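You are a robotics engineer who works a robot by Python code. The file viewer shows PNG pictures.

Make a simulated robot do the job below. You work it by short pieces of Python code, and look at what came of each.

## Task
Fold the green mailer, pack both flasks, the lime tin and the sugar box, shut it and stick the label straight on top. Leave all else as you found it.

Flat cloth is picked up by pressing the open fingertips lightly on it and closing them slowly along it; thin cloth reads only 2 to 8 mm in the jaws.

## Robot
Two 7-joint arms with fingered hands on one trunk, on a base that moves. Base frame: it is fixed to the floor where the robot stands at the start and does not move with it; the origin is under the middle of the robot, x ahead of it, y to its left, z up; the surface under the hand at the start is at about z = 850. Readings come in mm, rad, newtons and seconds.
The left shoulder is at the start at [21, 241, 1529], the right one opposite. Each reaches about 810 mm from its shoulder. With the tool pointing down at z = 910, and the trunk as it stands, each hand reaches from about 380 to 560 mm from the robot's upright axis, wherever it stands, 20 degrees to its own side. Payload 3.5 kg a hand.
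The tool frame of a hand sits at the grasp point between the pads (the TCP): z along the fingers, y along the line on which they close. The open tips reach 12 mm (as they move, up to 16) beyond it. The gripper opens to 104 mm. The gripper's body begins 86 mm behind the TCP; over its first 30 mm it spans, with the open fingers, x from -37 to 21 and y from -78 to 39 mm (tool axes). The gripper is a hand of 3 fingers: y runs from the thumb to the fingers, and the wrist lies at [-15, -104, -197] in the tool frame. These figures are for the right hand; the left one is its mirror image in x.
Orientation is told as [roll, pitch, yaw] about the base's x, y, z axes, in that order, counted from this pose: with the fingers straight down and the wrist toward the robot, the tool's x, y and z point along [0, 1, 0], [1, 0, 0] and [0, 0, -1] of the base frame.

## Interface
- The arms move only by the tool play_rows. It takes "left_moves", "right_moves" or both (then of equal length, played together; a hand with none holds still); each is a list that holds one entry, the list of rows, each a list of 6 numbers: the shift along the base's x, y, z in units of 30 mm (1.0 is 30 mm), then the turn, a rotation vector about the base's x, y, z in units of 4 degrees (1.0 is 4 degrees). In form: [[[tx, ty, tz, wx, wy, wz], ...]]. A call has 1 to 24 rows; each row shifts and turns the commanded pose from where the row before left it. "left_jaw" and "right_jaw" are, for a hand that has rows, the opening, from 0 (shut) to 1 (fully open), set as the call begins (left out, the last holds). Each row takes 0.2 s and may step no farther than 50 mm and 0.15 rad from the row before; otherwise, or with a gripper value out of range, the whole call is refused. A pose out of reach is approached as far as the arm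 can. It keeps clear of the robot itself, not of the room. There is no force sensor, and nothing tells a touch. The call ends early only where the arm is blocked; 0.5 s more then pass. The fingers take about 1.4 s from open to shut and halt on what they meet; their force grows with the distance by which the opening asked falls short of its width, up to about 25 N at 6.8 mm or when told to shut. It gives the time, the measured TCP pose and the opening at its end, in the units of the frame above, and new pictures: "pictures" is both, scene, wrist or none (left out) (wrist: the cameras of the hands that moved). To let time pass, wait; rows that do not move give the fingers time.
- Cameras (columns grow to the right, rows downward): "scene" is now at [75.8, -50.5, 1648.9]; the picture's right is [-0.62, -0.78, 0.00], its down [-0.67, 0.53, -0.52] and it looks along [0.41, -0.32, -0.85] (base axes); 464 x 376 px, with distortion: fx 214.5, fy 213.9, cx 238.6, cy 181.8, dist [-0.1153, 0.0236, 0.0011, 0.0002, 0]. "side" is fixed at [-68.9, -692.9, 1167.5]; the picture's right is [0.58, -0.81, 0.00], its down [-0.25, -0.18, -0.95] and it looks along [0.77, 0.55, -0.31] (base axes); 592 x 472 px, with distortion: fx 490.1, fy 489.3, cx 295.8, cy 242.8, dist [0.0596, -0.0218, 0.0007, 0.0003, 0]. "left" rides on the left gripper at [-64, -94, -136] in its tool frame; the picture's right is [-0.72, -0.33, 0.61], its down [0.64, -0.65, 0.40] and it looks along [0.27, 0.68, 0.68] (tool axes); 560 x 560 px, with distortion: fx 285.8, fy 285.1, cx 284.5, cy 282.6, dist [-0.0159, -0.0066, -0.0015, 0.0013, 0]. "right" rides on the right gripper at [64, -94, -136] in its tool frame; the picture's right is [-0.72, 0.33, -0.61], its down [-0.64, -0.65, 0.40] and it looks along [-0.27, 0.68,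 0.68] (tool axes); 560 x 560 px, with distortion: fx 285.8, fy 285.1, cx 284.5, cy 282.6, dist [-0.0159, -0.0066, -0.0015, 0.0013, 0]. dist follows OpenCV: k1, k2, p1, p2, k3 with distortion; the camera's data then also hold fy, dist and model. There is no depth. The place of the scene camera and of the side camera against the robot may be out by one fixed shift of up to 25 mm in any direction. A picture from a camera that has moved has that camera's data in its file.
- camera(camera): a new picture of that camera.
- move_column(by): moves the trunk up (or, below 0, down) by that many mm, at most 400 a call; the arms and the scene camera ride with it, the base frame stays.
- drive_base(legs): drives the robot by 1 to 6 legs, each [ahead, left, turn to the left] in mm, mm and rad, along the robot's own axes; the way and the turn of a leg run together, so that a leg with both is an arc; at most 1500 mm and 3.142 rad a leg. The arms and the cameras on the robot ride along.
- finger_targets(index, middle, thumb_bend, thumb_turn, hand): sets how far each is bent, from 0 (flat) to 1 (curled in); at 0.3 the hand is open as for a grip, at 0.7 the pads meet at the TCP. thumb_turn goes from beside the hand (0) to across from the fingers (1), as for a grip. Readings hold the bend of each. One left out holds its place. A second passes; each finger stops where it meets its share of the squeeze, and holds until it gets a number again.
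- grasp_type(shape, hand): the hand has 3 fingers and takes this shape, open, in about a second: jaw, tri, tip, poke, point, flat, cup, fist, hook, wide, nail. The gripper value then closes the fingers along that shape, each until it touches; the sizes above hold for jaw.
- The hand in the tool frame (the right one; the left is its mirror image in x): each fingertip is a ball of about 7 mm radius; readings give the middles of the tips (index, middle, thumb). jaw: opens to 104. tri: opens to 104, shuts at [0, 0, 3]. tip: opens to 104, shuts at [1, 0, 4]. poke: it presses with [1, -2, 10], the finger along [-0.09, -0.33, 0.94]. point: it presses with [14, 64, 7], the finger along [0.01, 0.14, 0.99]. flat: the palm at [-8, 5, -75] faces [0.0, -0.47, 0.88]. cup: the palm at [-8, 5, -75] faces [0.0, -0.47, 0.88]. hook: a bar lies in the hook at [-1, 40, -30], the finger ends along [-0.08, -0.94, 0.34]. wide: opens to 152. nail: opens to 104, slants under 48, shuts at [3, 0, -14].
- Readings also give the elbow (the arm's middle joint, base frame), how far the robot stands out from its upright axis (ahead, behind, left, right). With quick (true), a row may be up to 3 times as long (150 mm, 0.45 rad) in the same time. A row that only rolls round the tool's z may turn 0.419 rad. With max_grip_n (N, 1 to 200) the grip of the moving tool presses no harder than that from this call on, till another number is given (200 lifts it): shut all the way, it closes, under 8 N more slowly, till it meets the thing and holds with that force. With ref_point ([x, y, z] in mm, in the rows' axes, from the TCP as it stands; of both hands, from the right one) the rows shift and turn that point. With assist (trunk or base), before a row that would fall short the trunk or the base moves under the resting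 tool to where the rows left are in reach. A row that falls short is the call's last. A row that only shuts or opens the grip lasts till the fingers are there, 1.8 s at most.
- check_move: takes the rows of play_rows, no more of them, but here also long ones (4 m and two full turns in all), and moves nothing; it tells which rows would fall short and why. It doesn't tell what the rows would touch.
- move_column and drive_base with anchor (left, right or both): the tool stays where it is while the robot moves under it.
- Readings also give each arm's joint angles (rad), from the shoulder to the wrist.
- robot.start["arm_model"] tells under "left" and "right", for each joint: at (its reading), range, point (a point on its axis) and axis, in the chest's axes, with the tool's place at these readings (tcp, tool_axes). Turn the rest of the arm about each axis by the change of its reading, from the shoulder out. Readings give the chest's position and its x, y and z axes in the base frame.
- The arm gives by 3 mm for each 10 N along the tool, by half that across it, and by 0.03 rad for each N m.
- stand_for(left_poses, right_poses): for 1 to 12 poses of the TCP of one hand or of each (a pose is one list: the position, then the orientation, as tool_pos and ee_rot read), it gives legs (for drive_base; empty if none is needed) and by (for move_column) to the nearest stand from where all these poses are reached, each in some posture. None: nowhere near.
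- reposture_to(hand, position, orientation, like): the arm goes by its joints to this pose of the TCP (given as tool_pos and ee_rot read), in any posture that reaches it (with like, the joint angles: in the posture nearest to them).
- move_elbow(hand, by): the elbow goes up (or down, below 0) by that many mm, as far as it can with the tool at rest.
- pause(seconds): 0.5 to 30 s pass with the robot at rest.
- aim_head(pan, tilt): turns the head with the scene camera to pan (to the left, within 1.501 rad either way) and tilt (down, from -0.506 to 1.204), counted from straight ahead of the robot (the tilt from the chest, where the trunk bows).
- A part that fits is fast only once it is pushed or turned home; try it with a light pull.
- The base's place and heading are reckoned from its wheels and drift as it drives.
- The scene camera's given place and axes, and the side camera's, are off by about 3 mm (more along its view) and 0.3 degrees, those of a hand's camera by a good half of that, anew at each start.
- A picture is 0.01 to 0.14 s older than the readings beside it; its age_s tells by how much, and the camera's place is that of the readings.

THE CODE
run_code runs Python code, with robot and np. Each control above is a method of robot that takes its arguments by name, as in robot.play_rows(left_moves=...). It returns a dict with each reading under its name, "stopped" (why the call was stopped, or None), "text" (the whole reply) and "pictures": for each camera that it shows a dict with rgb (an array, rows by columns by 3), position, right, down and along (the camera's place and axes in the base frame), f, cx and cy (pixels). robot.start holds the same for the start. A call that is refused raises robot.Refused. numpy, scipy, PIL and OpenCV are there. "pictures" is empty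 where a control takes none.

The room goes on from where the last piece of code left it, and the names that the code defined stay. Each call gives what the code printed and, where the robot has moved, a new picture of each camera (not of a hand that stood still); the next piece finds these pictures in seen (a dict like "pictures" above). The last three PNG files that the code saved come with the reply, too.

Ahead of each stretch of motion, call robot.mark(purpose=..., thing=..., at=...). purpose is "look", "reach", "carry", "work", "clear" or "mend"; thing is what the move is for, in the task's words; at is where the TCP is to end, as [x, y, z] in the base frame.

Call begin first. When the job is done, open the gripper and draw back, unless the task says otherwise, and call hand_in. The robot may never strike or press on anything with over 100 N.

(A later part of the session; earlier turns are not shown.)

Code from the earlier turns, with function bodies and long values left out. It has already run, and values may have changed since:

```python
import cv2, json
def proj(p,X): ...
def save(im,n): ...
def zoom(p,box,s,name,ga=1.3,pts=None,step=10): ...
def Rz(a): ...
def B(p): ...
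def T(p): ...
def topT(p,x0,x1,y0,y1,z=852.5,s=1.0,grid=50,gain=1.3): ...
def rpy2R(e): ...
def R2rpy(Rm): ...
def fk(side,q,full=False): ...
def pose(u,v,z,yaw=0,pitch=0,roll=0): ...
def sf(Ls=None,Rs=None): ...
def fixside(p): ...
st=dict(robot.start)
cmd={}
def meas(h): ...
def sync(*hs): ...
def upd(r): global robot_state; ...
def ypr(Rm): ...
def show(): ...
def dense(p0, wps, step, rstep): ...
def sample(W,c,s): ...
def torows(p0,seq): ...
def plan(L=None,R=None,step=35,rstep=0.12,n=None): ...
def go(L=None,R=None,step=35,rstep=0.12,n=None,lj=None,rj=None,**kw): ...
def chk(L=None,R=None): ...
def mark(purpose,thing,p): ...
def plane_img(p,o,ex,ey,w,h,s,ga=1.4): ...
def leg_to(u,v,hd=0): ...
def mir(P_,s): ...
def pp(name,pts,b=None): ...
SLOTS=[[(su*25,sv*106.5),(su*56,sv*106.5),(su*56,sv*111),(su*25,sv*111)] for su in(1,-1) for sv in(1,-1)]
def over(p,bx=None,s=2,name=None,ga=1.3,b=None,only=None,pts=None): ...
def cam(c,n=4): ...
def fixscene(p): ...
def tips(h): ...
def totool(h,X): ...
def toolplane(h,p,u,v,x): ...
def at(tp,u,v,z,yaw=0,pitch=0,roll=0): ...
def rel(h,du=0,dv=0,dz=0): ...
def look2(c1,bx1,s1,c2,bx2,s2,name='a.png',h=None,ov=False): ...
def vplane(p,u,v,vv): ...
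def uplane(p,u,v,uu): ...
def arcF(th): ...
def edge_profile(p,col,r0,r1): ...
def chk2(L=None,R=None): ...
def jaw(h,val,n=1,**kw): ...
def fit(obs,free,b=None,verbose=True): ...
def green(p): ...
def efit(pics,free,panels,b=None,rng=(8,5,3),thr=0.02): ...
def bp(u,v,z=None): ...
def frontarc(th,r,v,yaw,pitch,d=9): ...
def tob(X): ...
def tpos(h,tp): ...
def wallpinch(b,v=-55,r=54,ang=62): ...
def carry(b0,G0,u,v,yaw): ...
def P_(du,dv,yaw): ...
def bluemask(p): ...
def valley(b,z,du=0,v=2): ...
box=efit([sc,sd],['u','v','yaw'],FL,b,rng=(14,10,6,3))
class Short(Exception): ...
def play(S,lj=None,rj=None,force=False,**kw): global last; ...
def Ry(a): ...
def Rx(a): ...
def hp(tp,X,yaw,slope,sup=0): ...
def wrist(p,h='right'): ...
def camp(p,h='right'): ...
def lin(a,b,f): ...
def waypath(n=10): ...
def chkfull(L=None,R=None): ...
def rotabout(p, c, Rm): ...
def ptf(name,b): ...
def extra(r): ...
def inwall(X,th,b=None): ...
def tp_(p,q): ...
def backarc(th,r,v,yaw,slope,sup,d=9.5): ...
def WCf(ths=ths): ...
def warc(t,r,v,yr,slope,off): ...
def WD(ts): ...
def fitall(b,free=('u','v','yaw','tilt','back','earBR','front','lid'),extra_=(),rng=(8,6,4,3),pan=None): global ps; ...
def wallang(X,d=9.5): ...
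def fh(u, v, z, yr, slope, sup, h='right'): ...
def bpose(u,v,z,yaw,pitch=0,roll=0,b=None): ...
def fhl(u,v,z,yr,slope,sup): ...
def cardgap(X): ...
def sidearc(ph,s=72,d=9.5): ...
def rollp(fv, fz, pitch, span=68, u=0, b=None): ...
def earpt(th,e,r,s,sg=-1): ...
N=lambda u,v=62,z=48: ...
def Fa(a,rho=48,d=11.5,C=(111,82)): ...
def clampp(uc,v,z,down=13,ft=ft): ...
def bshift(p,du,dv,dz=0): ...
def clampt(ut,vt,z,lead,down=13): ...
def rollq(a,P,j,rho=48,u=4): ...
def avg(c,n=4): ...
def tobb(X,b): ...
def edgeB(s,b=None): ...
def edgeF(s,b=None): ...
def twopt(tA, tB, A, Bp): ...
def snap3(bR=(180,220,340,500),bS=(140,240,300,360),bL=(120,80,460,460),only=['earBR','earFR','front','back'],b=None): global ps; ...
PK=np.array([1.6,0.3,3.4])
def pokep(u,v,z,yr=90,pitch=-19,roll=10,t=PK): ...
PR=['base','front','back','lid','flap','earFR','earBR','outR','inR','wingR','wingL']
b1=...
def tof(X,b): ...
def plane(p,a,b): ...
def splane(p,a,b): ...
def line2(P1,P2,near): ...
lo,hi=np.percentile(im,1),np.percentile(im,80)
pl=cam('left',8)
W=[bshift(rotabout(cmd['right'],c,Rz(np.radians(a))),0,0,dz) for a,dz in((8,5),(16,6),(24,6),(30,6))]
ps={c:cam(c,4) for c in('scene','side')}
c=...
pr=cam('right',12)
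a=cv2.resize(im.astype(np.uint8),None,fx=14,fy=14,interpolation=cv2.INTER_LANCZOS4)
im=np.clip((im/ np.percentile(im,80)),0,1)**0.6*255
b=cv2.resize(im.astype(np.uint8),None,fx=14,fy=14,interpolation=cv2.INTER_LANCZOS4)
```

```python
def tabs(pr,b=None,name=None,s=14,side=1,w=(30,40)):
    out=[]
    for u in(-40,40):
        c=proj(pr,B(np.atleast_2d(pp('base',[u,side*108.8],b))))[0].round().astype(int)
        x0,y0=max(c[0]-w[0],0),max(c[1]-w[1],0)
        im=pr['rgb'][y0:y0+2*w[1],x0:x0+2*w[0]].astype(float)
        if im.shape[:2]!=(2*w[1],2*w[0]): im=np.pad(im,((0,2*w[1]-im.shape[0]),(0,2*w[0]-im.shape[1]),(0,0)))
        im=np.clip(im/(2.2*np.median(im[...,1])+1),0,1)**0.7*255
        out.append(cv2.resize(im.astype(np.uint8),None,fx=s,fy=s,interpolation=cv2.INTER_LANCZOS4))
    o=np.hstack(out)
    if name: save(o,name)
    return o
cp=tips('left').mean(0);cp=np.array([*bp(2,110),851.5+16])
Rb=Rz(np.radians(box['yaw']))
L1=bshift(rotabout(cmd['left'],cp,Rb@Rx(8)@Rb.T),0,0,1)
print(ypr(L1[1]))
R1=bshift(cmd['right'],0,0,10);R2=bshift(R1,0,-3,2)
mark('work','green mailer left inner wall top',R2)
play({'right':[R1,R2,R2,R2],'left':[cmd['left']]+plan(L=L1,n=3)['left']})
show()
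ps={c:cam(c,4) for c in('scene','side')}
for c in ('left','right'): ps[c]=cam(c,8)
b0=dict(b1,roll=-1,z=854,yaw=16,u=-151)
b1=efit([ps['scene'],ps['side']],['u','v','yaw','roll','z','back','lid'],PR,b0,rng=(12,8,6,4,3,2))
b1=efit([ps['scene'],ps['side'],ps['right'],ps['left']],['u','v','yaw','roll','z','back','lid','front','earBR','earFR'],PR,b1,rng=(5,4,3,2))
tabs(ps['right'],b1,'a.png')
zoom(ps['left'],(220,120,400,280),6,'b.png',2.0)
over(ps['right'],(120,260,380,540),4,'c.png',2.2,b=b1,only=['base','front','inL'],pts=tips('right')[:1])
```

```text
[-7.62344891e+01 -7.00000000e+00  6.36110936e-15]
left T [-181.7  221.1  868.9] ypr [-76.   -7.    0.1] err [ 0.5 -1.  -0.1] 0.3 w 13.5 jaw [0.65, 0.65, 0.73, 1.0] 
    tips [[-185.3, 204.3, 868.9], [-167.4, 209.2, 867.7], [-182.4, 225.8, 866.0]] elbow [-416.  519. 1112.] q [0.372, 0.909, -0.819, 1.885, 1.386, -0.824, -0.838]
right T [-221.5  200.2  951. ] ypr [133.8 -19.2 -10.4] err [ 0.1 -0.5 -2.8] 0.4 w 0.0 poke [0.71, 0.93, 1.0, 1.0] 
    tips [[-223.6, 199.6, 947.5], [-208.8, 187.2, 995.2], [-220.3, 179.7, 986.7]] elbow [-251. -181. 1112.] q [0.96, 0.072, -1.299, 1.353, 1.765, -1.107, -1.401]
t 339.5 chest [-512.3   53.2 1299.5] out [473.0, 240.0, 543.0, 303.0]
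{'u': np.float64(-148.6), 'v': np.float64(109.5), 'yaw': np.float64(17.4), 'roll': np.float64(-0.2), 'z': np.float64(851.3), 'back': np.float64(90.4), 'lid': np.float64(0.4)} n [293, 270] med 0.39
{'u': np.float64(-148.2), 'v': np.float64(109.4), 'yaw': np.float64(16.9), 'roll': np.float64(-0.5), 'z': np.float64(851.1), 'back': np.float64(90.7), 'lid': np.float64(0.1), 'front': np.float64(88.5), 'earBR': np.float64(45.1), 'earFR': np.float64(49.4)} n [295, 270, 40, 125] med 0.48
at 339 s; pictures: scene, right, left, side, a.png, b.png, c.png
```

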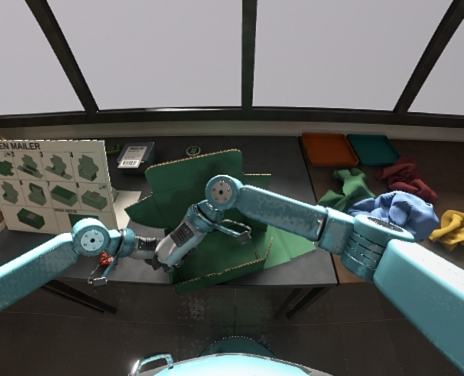

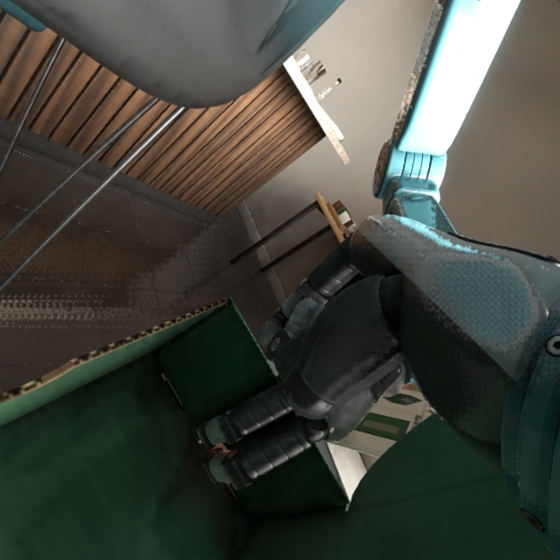

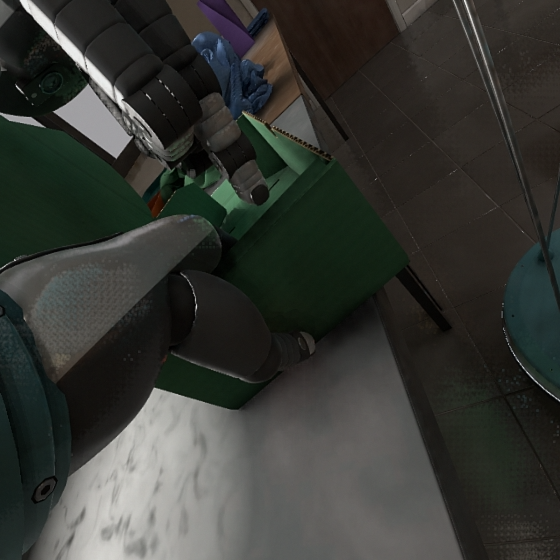

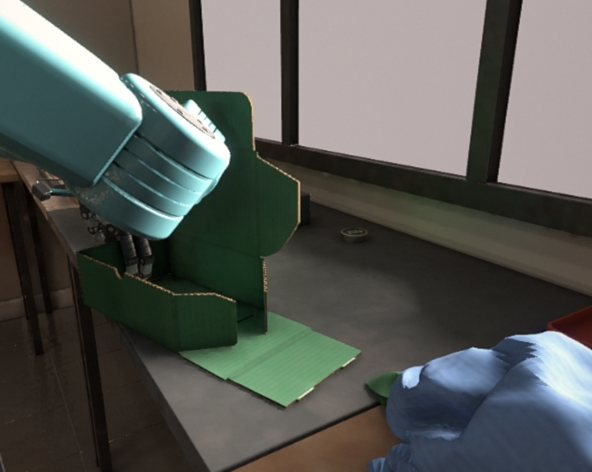

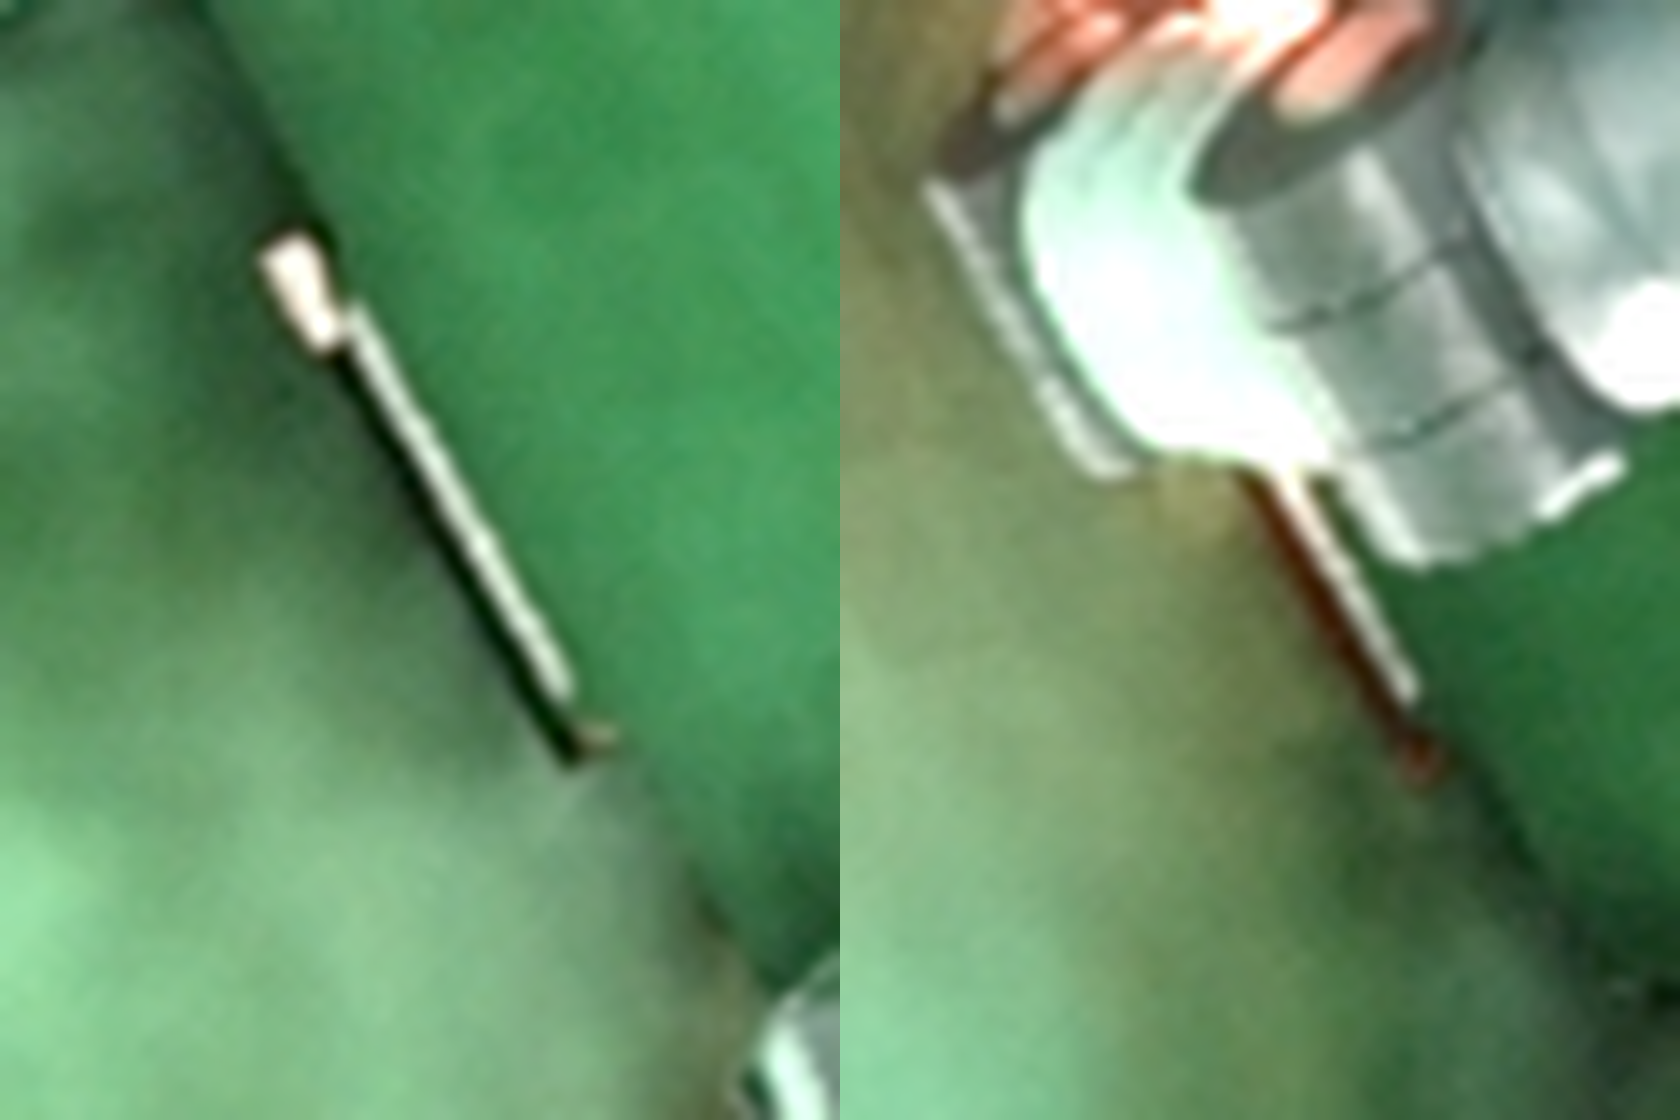

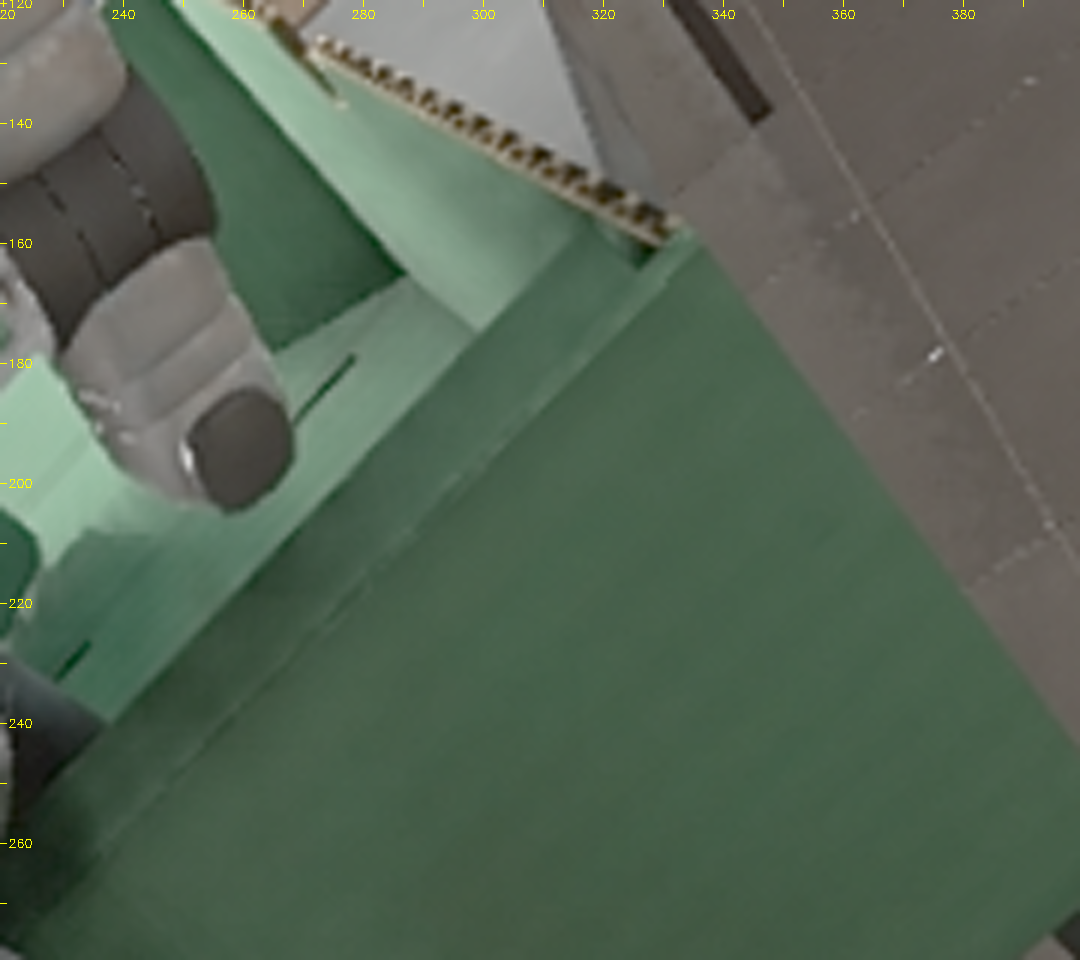

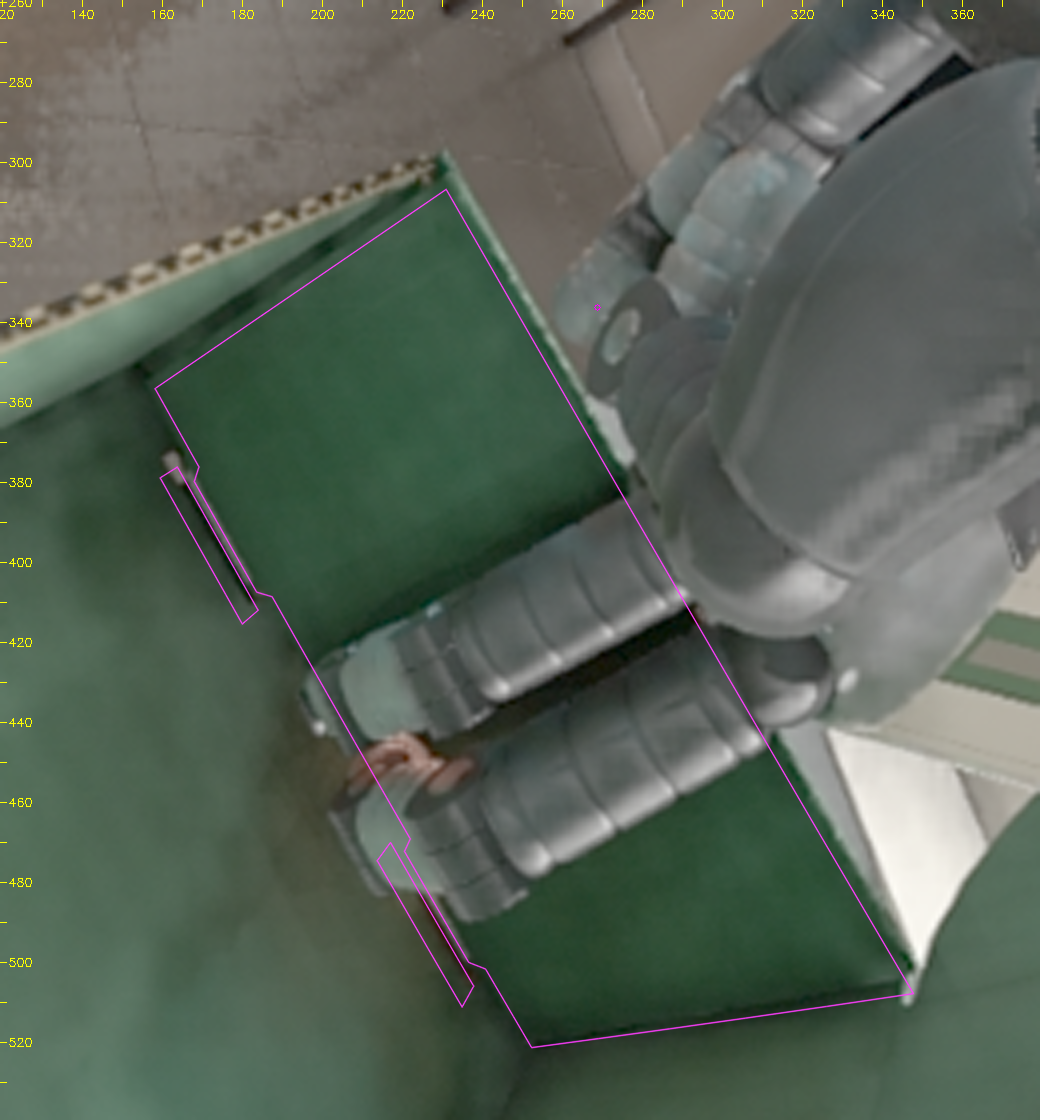

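```python
p0=ps
box.update({k:float(b1[k]) for k in('u','v','yaw','back','front','earBR','earFR','lid')})
mark('work','green mailer left inner wall',cmd['left'])
go(L=bshift(cmd['left'],0,-3,1),n=2,lj=0.2,max_grip_n=25)
show()
ps={c:cam(c,4) for c in('scene','side')}
for c in ('left','right'): ps[c]=cam(c,8)
tabs(ps['right'],b1,'a.png')
zoom(ps['left'],(220,120,400,280),6,'b.png',2.0)
zoom(ps['right'],(120,260,380,540),4,'c.png',2.2)
print([tobb(t,box).round(1).tolist() for t in tips('left')])
```

```text
left T [-182.   219.1  869. ] ypr [-76.   -7.2   0. ] err [-0.7 -0.2 -1. ] 0.3 w 18.4 jaw [0.62, 0.62, 0.66, 1.0] 
    tips [[-183.5, 199.6, 868.5], [-166.7, 204.5, 868.7], [-184.0, 228.8, 865.6]] elbow [-414.  516. 1109.] q [0.377, 0.899, -0.824, 1.881, 1.377, -0.829, -0.831]
right T [-221.5  200.2  951. ] ypr [133.8 -19.2 -10.4] err [ 0.1 -0.5 -2.8] 0.4 w 0.0 poke [0.71, 0.93, 1.0, 1.0] 
    tips [[-223.5, 198.6, 946.8], [-208.8, 187.2, 995.2], [-220.3, 179.7, 986.7]] elbow [-251. -181. 1112.] q [0.96, 0.072, -1.299, 1.353, 1.765, -1.107, -1.401]
t 340.4 chest [-512.2   53.1 1299.5] out [473.0, 240.0, 540.0, 303.0]
[[-7.4, 96.6, 17.0], [10.0, 96.4, 17.2], [0.5, 124.7, 14.1]]
at 340 s; pictures: scene, left, side, a.png, b.png, c.png
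```

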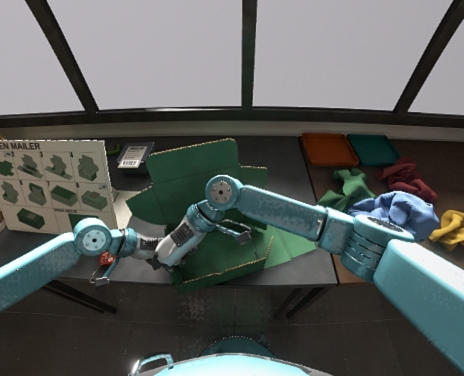

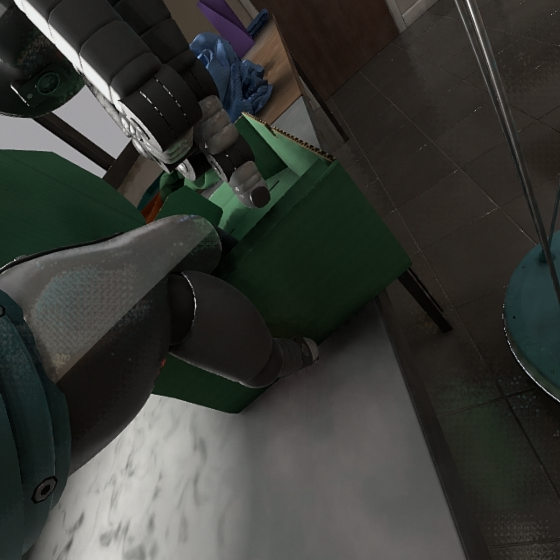

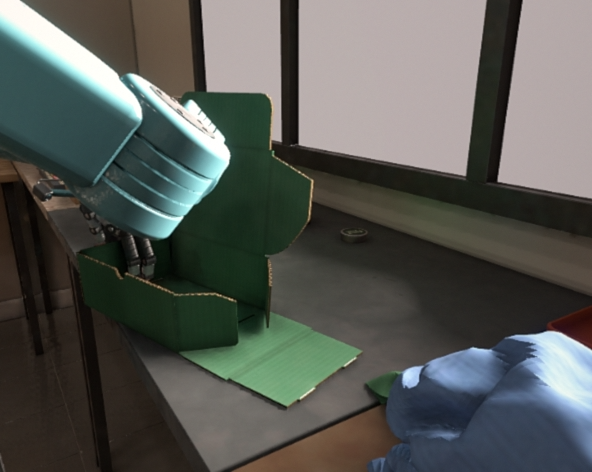

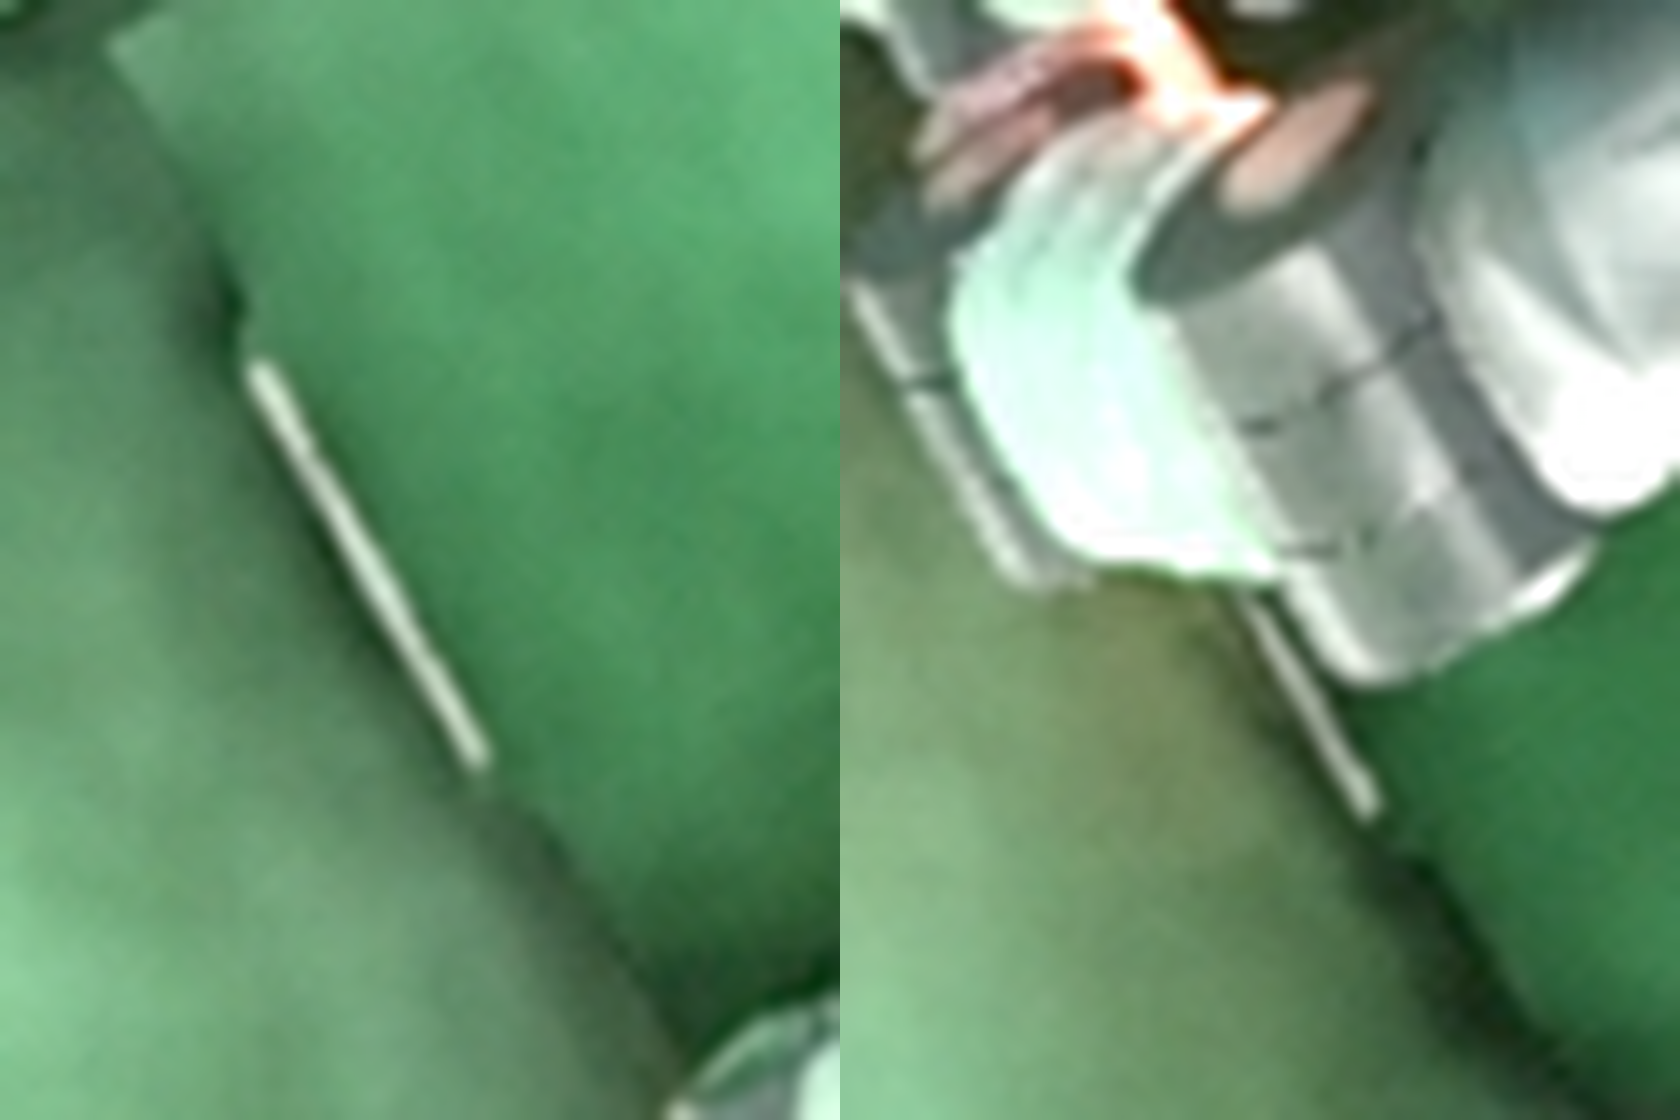

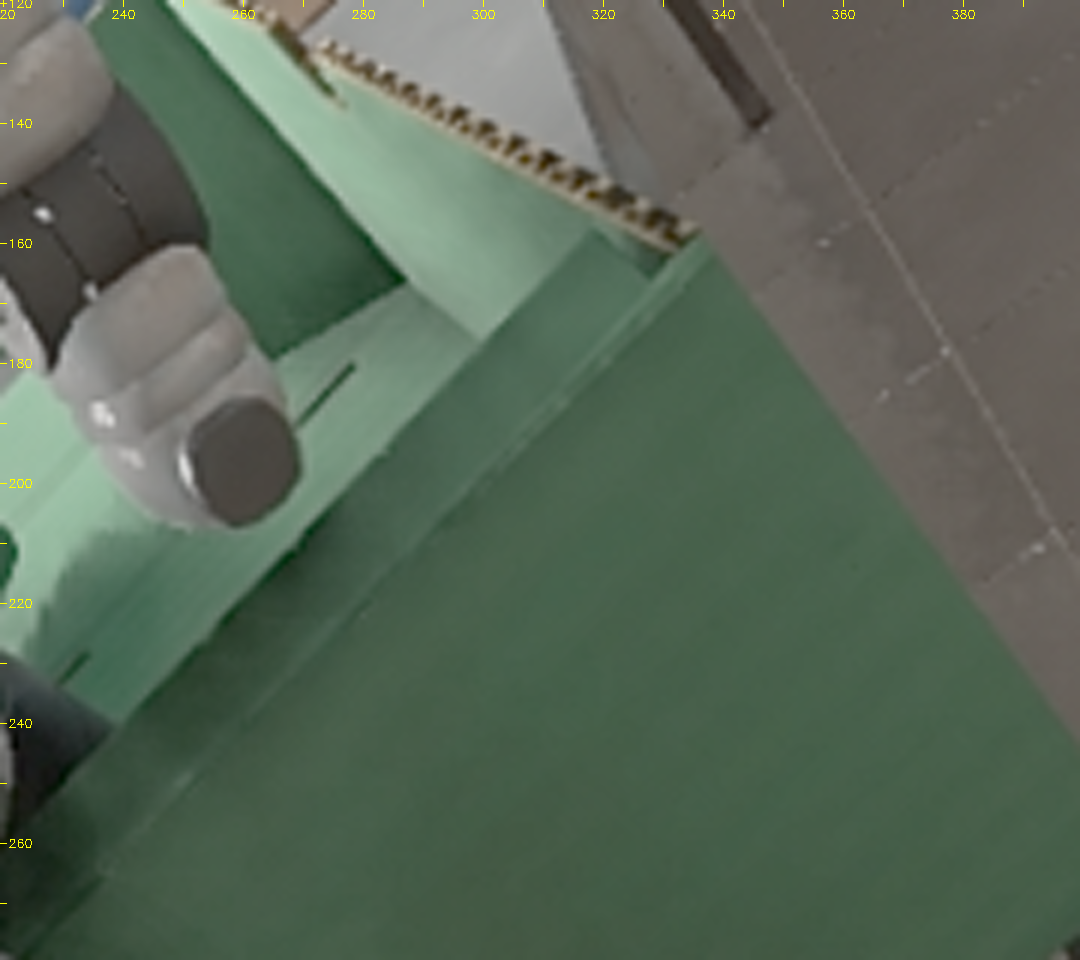

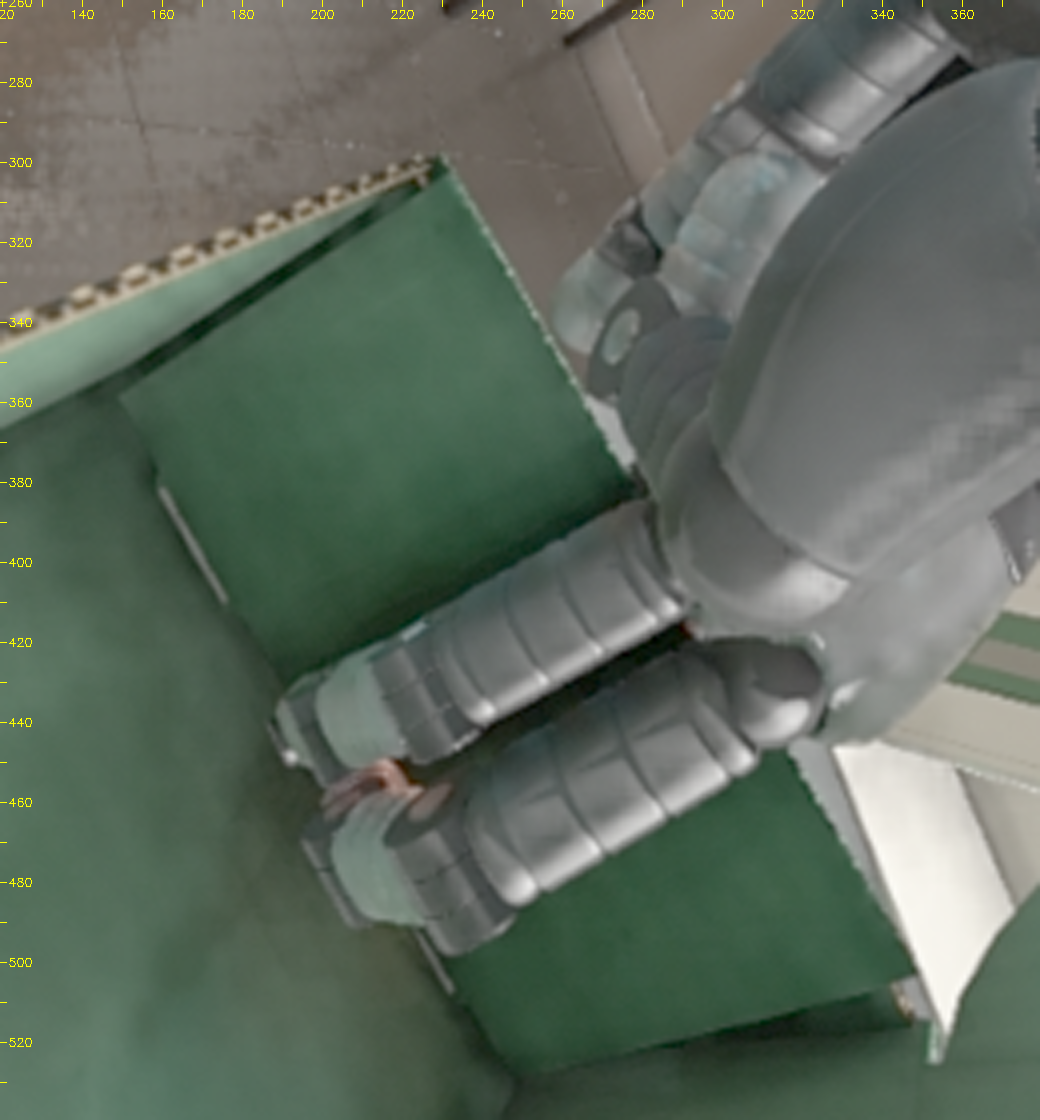

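```python
b1=efit([ps['scene'],ps['side'],ps['right'],ps['left']],['u','v','yaw','back','lid','front','earBR','earFR'],PR,dict(box,back=85),rng=(6,5,4,3,2))
box.update({k:float(b1[k]) for k in('u','v','yaw','back','front','earBR','earFR','lid')})
ti=tp_(meas('right'),PK)
X,d=line2(splane(ps['right'],(236,308),(275,377)),splane(ps['left'],(318,158.5),(243,238)),ti)
print(tobb(X,box).round(1),tobb(ti,box).round(1),d.round(3))
dv=tobb(X,box)[1]+0.5-tobb(ti,box)[1];dz=X[2]-0.7+7-ti[2]
print(dv,dz)
q=bshift(cmd['right'],0,dv,dz-4.5)
mark('work','green mailer left inner wall top',q)
play({'right':[bshift(cmd['right'],0,dv,dz+1),q,q]})
show()
def look_tabs(tag=''):
    global ps
    ps={c:cam(c,6) for c in ('left','right')}
    a=tabs(ps['right'],box,None,8);b=zoom(ps['left'],(290,140,350,200),10,None,2.0);c=zoom(ps['right'],(320,480,380,540),10,None,2.2)
    H=max(a.shape[0],b.shape[0]);o=np.hstack([np.pad(i,((0,H-i.shape[0]),(0,0),(0,0))) for i in(a,b)])
    print(tag,'w',st['left_width'],[tobb(t,box).round(1).tolist() for t in tips('left')],'R',tobb(tp_(meas('right'),PK),box).round(1),((meas('right')[0]-cmd['right'][0])).round(1))
    return o
o1=look_tabs('pressed')
go(L=bshift(cmd['left'],0,1.5,0),n=2,lj=0.135)
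o2=look_tabs('0.135')
save(np.vstack([o1,o2]),'a.png')
```

```text
{'u': np.float64(-148.6), 'v': np.float64(108.1), 'yaw': np.float64(17.5), 'back': np.float64(83.2), 'lid': np.float64(0.4), 'front': np.float64(89.5), 'earBR': np.float64(47.3), 'earFR': np.float64(55.6)} n [300, 243, 30, 109] med 0.48
[-43.4 110.9  85. ] [-43.3 110.7  96.2] [-0.958 -0.288  0.008]
0.712371360286113 -4.902170017978278
left T [-182.1  219.3  868.5] ypr [-76.   -7.2   0. ] err [-0.8 -0.  -1.5] 0.3 w 21.0 jaw [0.62, 0.62, 0.65, 1.0] 
    tips [[-184.4, 199.0, 869.7], [-166.0, 202.3, 867.3], [-184.3, 228.2, 865.5]] elbow [-414.  516. 1109.] q [0.377, 0.899, -0.824, 1.88, 1.377, -0.827, -0.833]
right T [-219.3  202.7  945.6] ypr [133.9 -19.3 -10.4] err [2.5 1.3 1.2] 0.4 w 0.0 poke [0.71, 0.93, 1.0, 1.0] 
    tips [[-220.5, 202.3, 942.8], [-206.5, 189.8, 989.8], [-218.0, 182.1, 981.2]] elbow [-251. -180. 1111.] q [0.948, 0.063, -1.299, 1.328, 1.765, -1.105, -1.426]
t 341.4 chest [-512.5   53.  1299.6] out [473.0, 240.0, 540.0, 302.0]
pressed w 21.0 [[-6.7, 97.5, 18.2], [11.8, 95.1, 15.8], [2.1, 125.3, 14.0]] R [-40.4 112.4  90.8] [2.8 0.3 1.2]
0.135 w 15.1 [[-5.5, 99.5, 16.0], [11.5, 100.6, 15.2], [1.4, 120.7, 16.2]] R [-43.6 112.2  87.7] [-0.4  0.3 -1.9]
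at 343 s; pictures: scene, right, left, side, a.png
```

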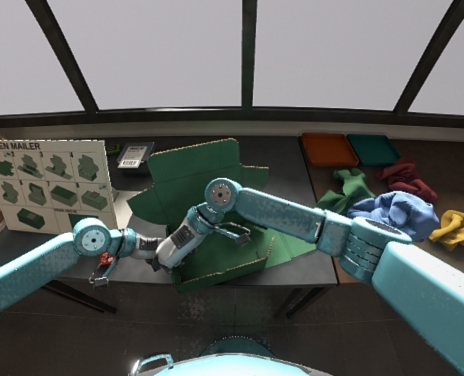

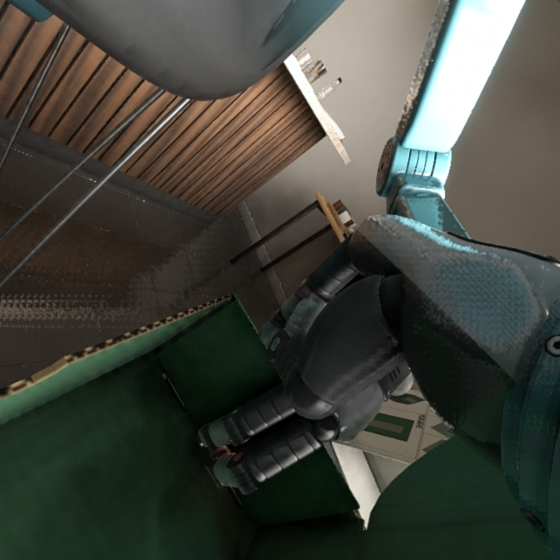

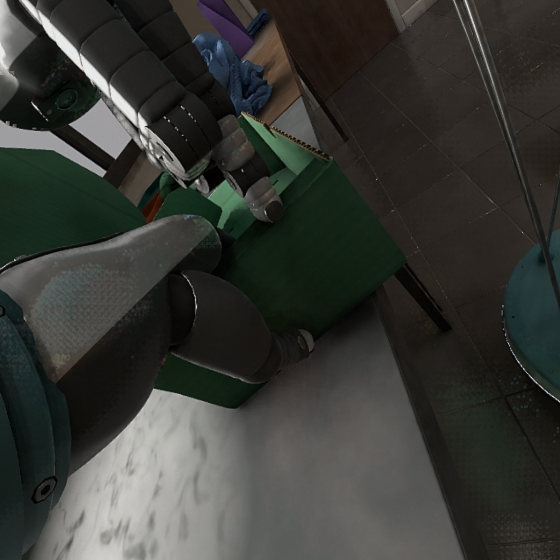

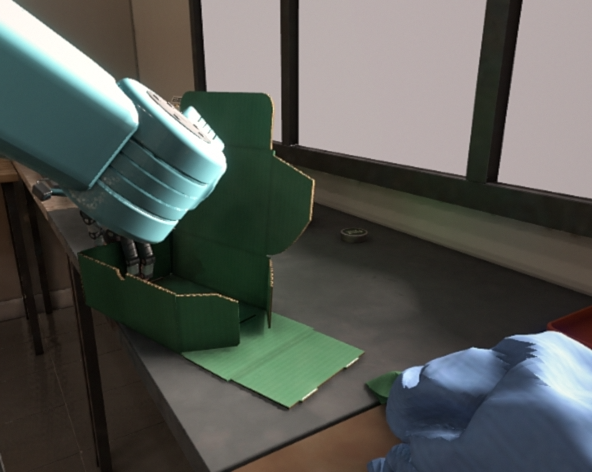

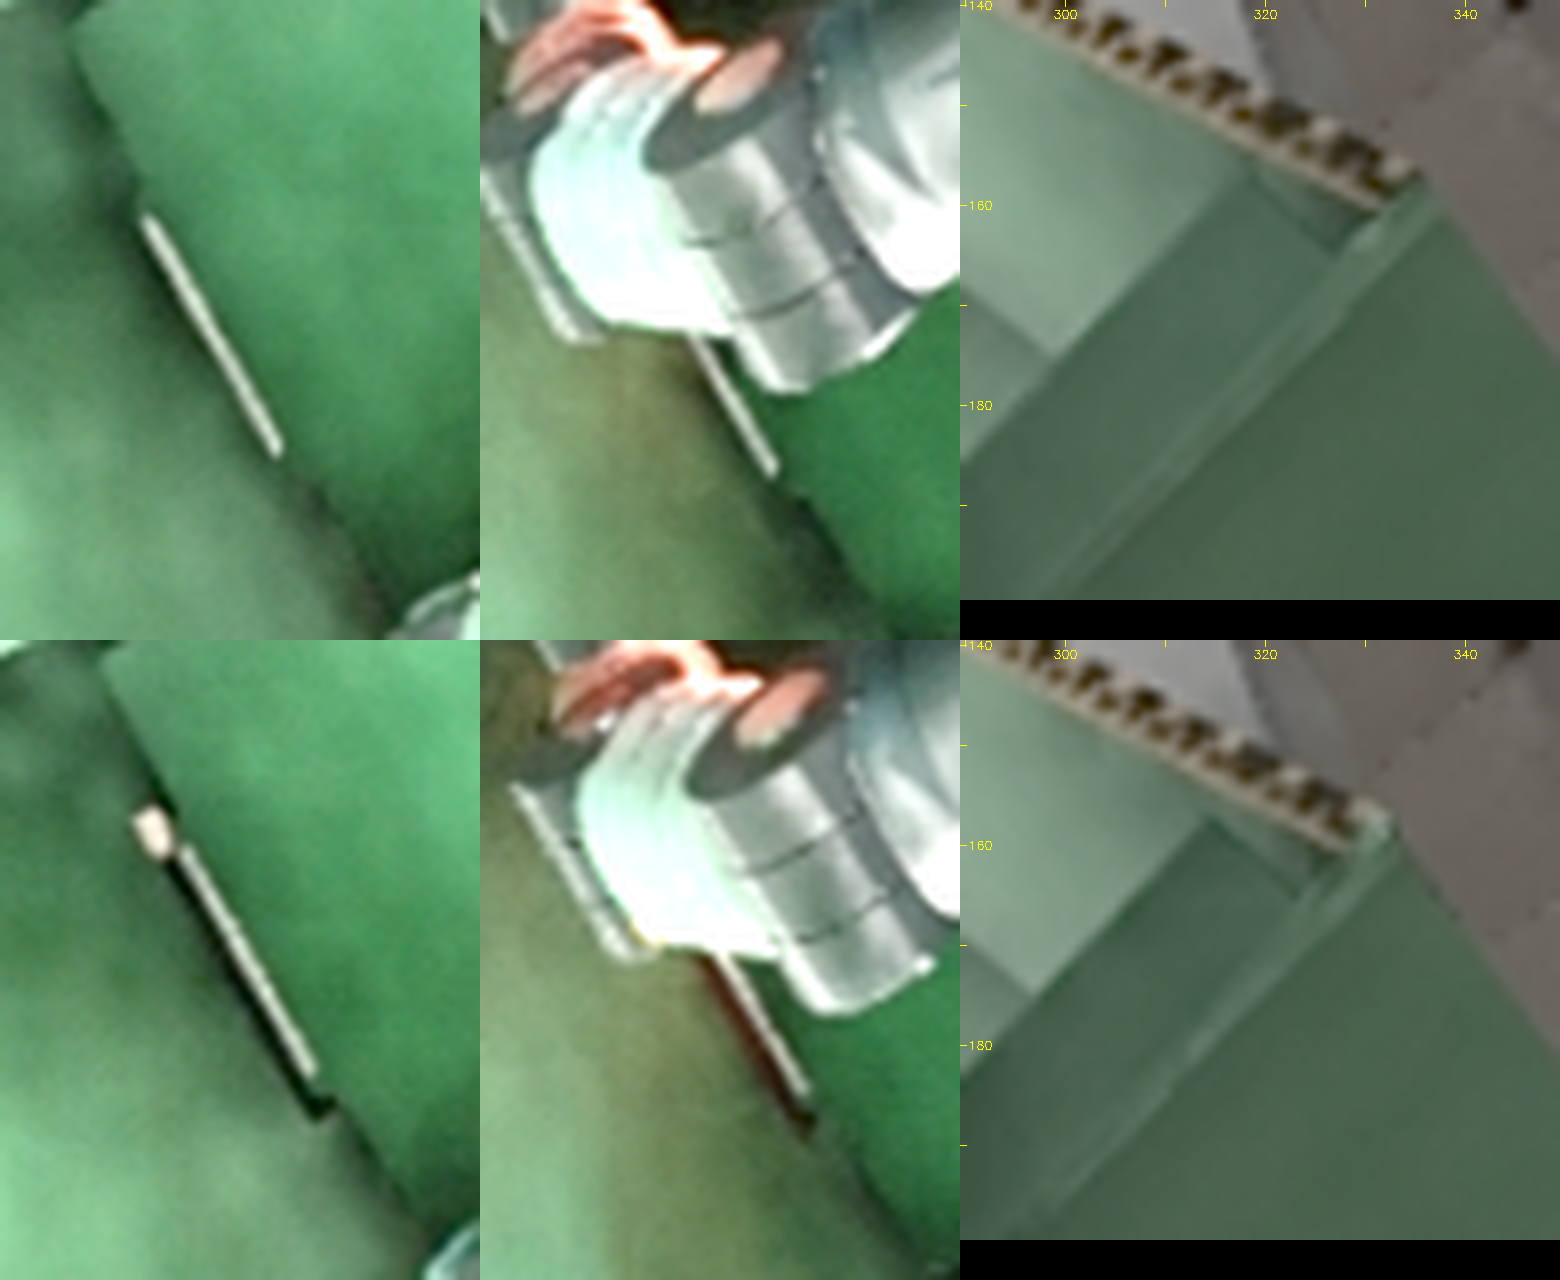

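```python
c0=cmd['right']
q0=bshift(c0,0,-1,8);q1=bshift(c0,0,-4,7)
play({'right':[q0,q1]})
o1=look_tabs('lifted')
zoom(ps['right'],(220,280,310,400),8,'b.png',2.2,pts=B(tp_(meas('right'),PK)[None]))
zoom(ps['left'],(220,140,340,260),8,'c.png',2.0,pts=B(tp_(meas('right'),PK)[None]))
```

```text
lifted w 13.5 [[-3.0, 99.3, 17.5], [12.7, 99.3, 16.2], [3.8, 124.3, 14.1]] R [-43.7 107.8  93.9] [-0.4 -0.2 -2.7]
at 344 s; pictures: scene, right, side, b.png, c.png
```

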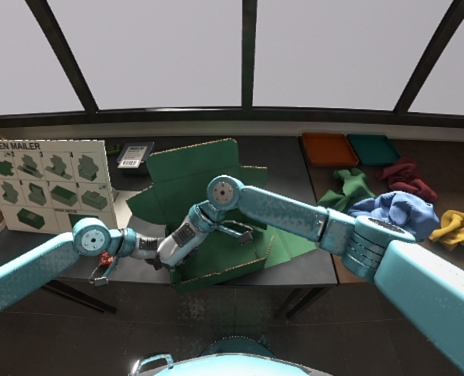

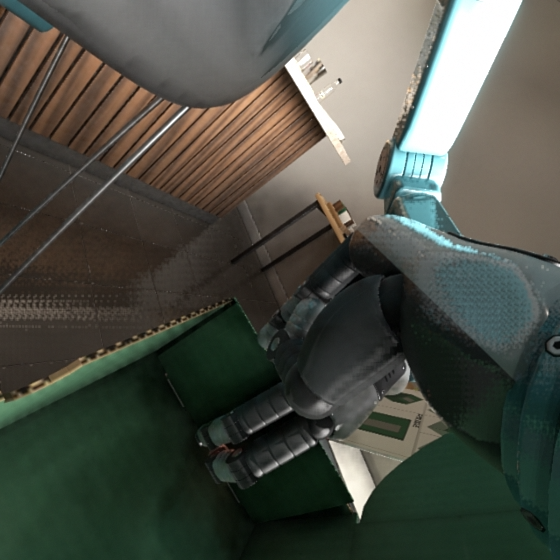

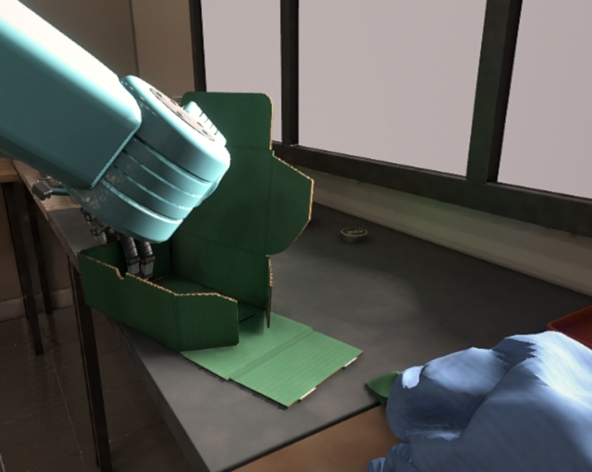

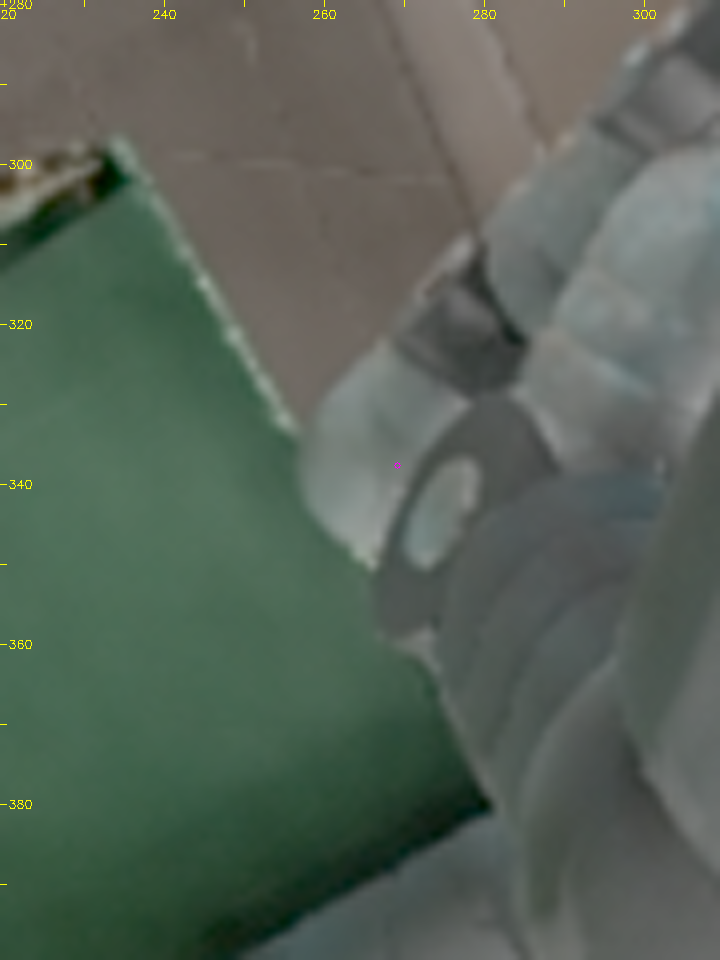

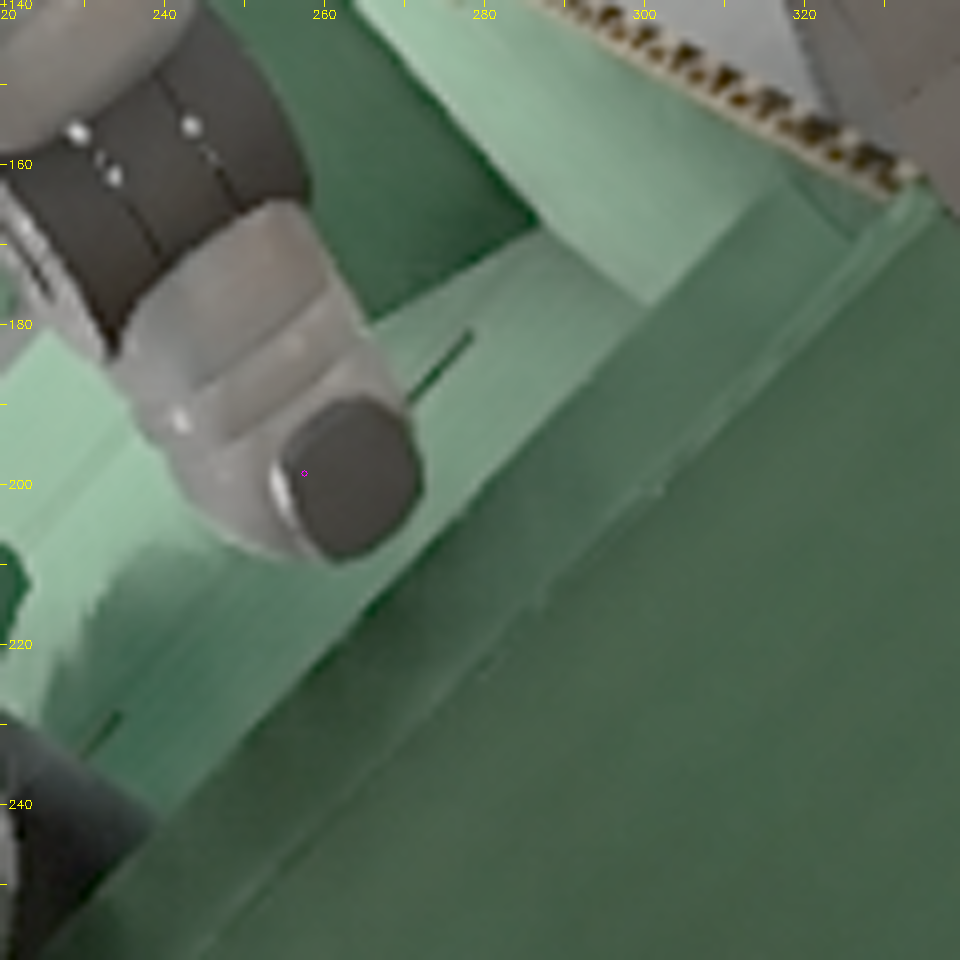

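```python
ti=tp_(meas('right'),PK)
X,d=line2(splane(ps['right'],(236.8,304),(255.3,334)),splane(ps['left'],(316.5,162),(240,241)),ti)
print(tobb(X,box).round(1),tobb(ti,box).round(1),d.round(3))
dv=tobb(X,box)[1]-0.7-tobb(ti,box)[1];dz=X[2]+7-ti[2];print(dv,dz)
c0=cmd['right']
play({'right':[bshift(c0,0,dv,dz-k) for k in(1,5,9,12,15,15)]})
o2=look_tabs('hard press')
save(np.vstack([o1,o2]),'a.png')
zoom(ps['left'],(220,140,340,260),8,'c.png',2.0,pts=B(tp_(meas('right'),PK)[None]))
```

```text
[-43.5 108.7  86.3] [-43.7 107.8  93.9] [-0.949 -0.315 -0.02 ]
0.2499559597075205 -0.6063995990169815
hard press w 13.3 [[-6.0, 99.0, 16.6], [11.5, 100.3, 15.0], [2.2, 126.7, 12.8]] R [-41.8 109.1  88.4] [1.5 0.7 7.4]
at 346 s; pictures: scene, right, side, a.png, c.png
```

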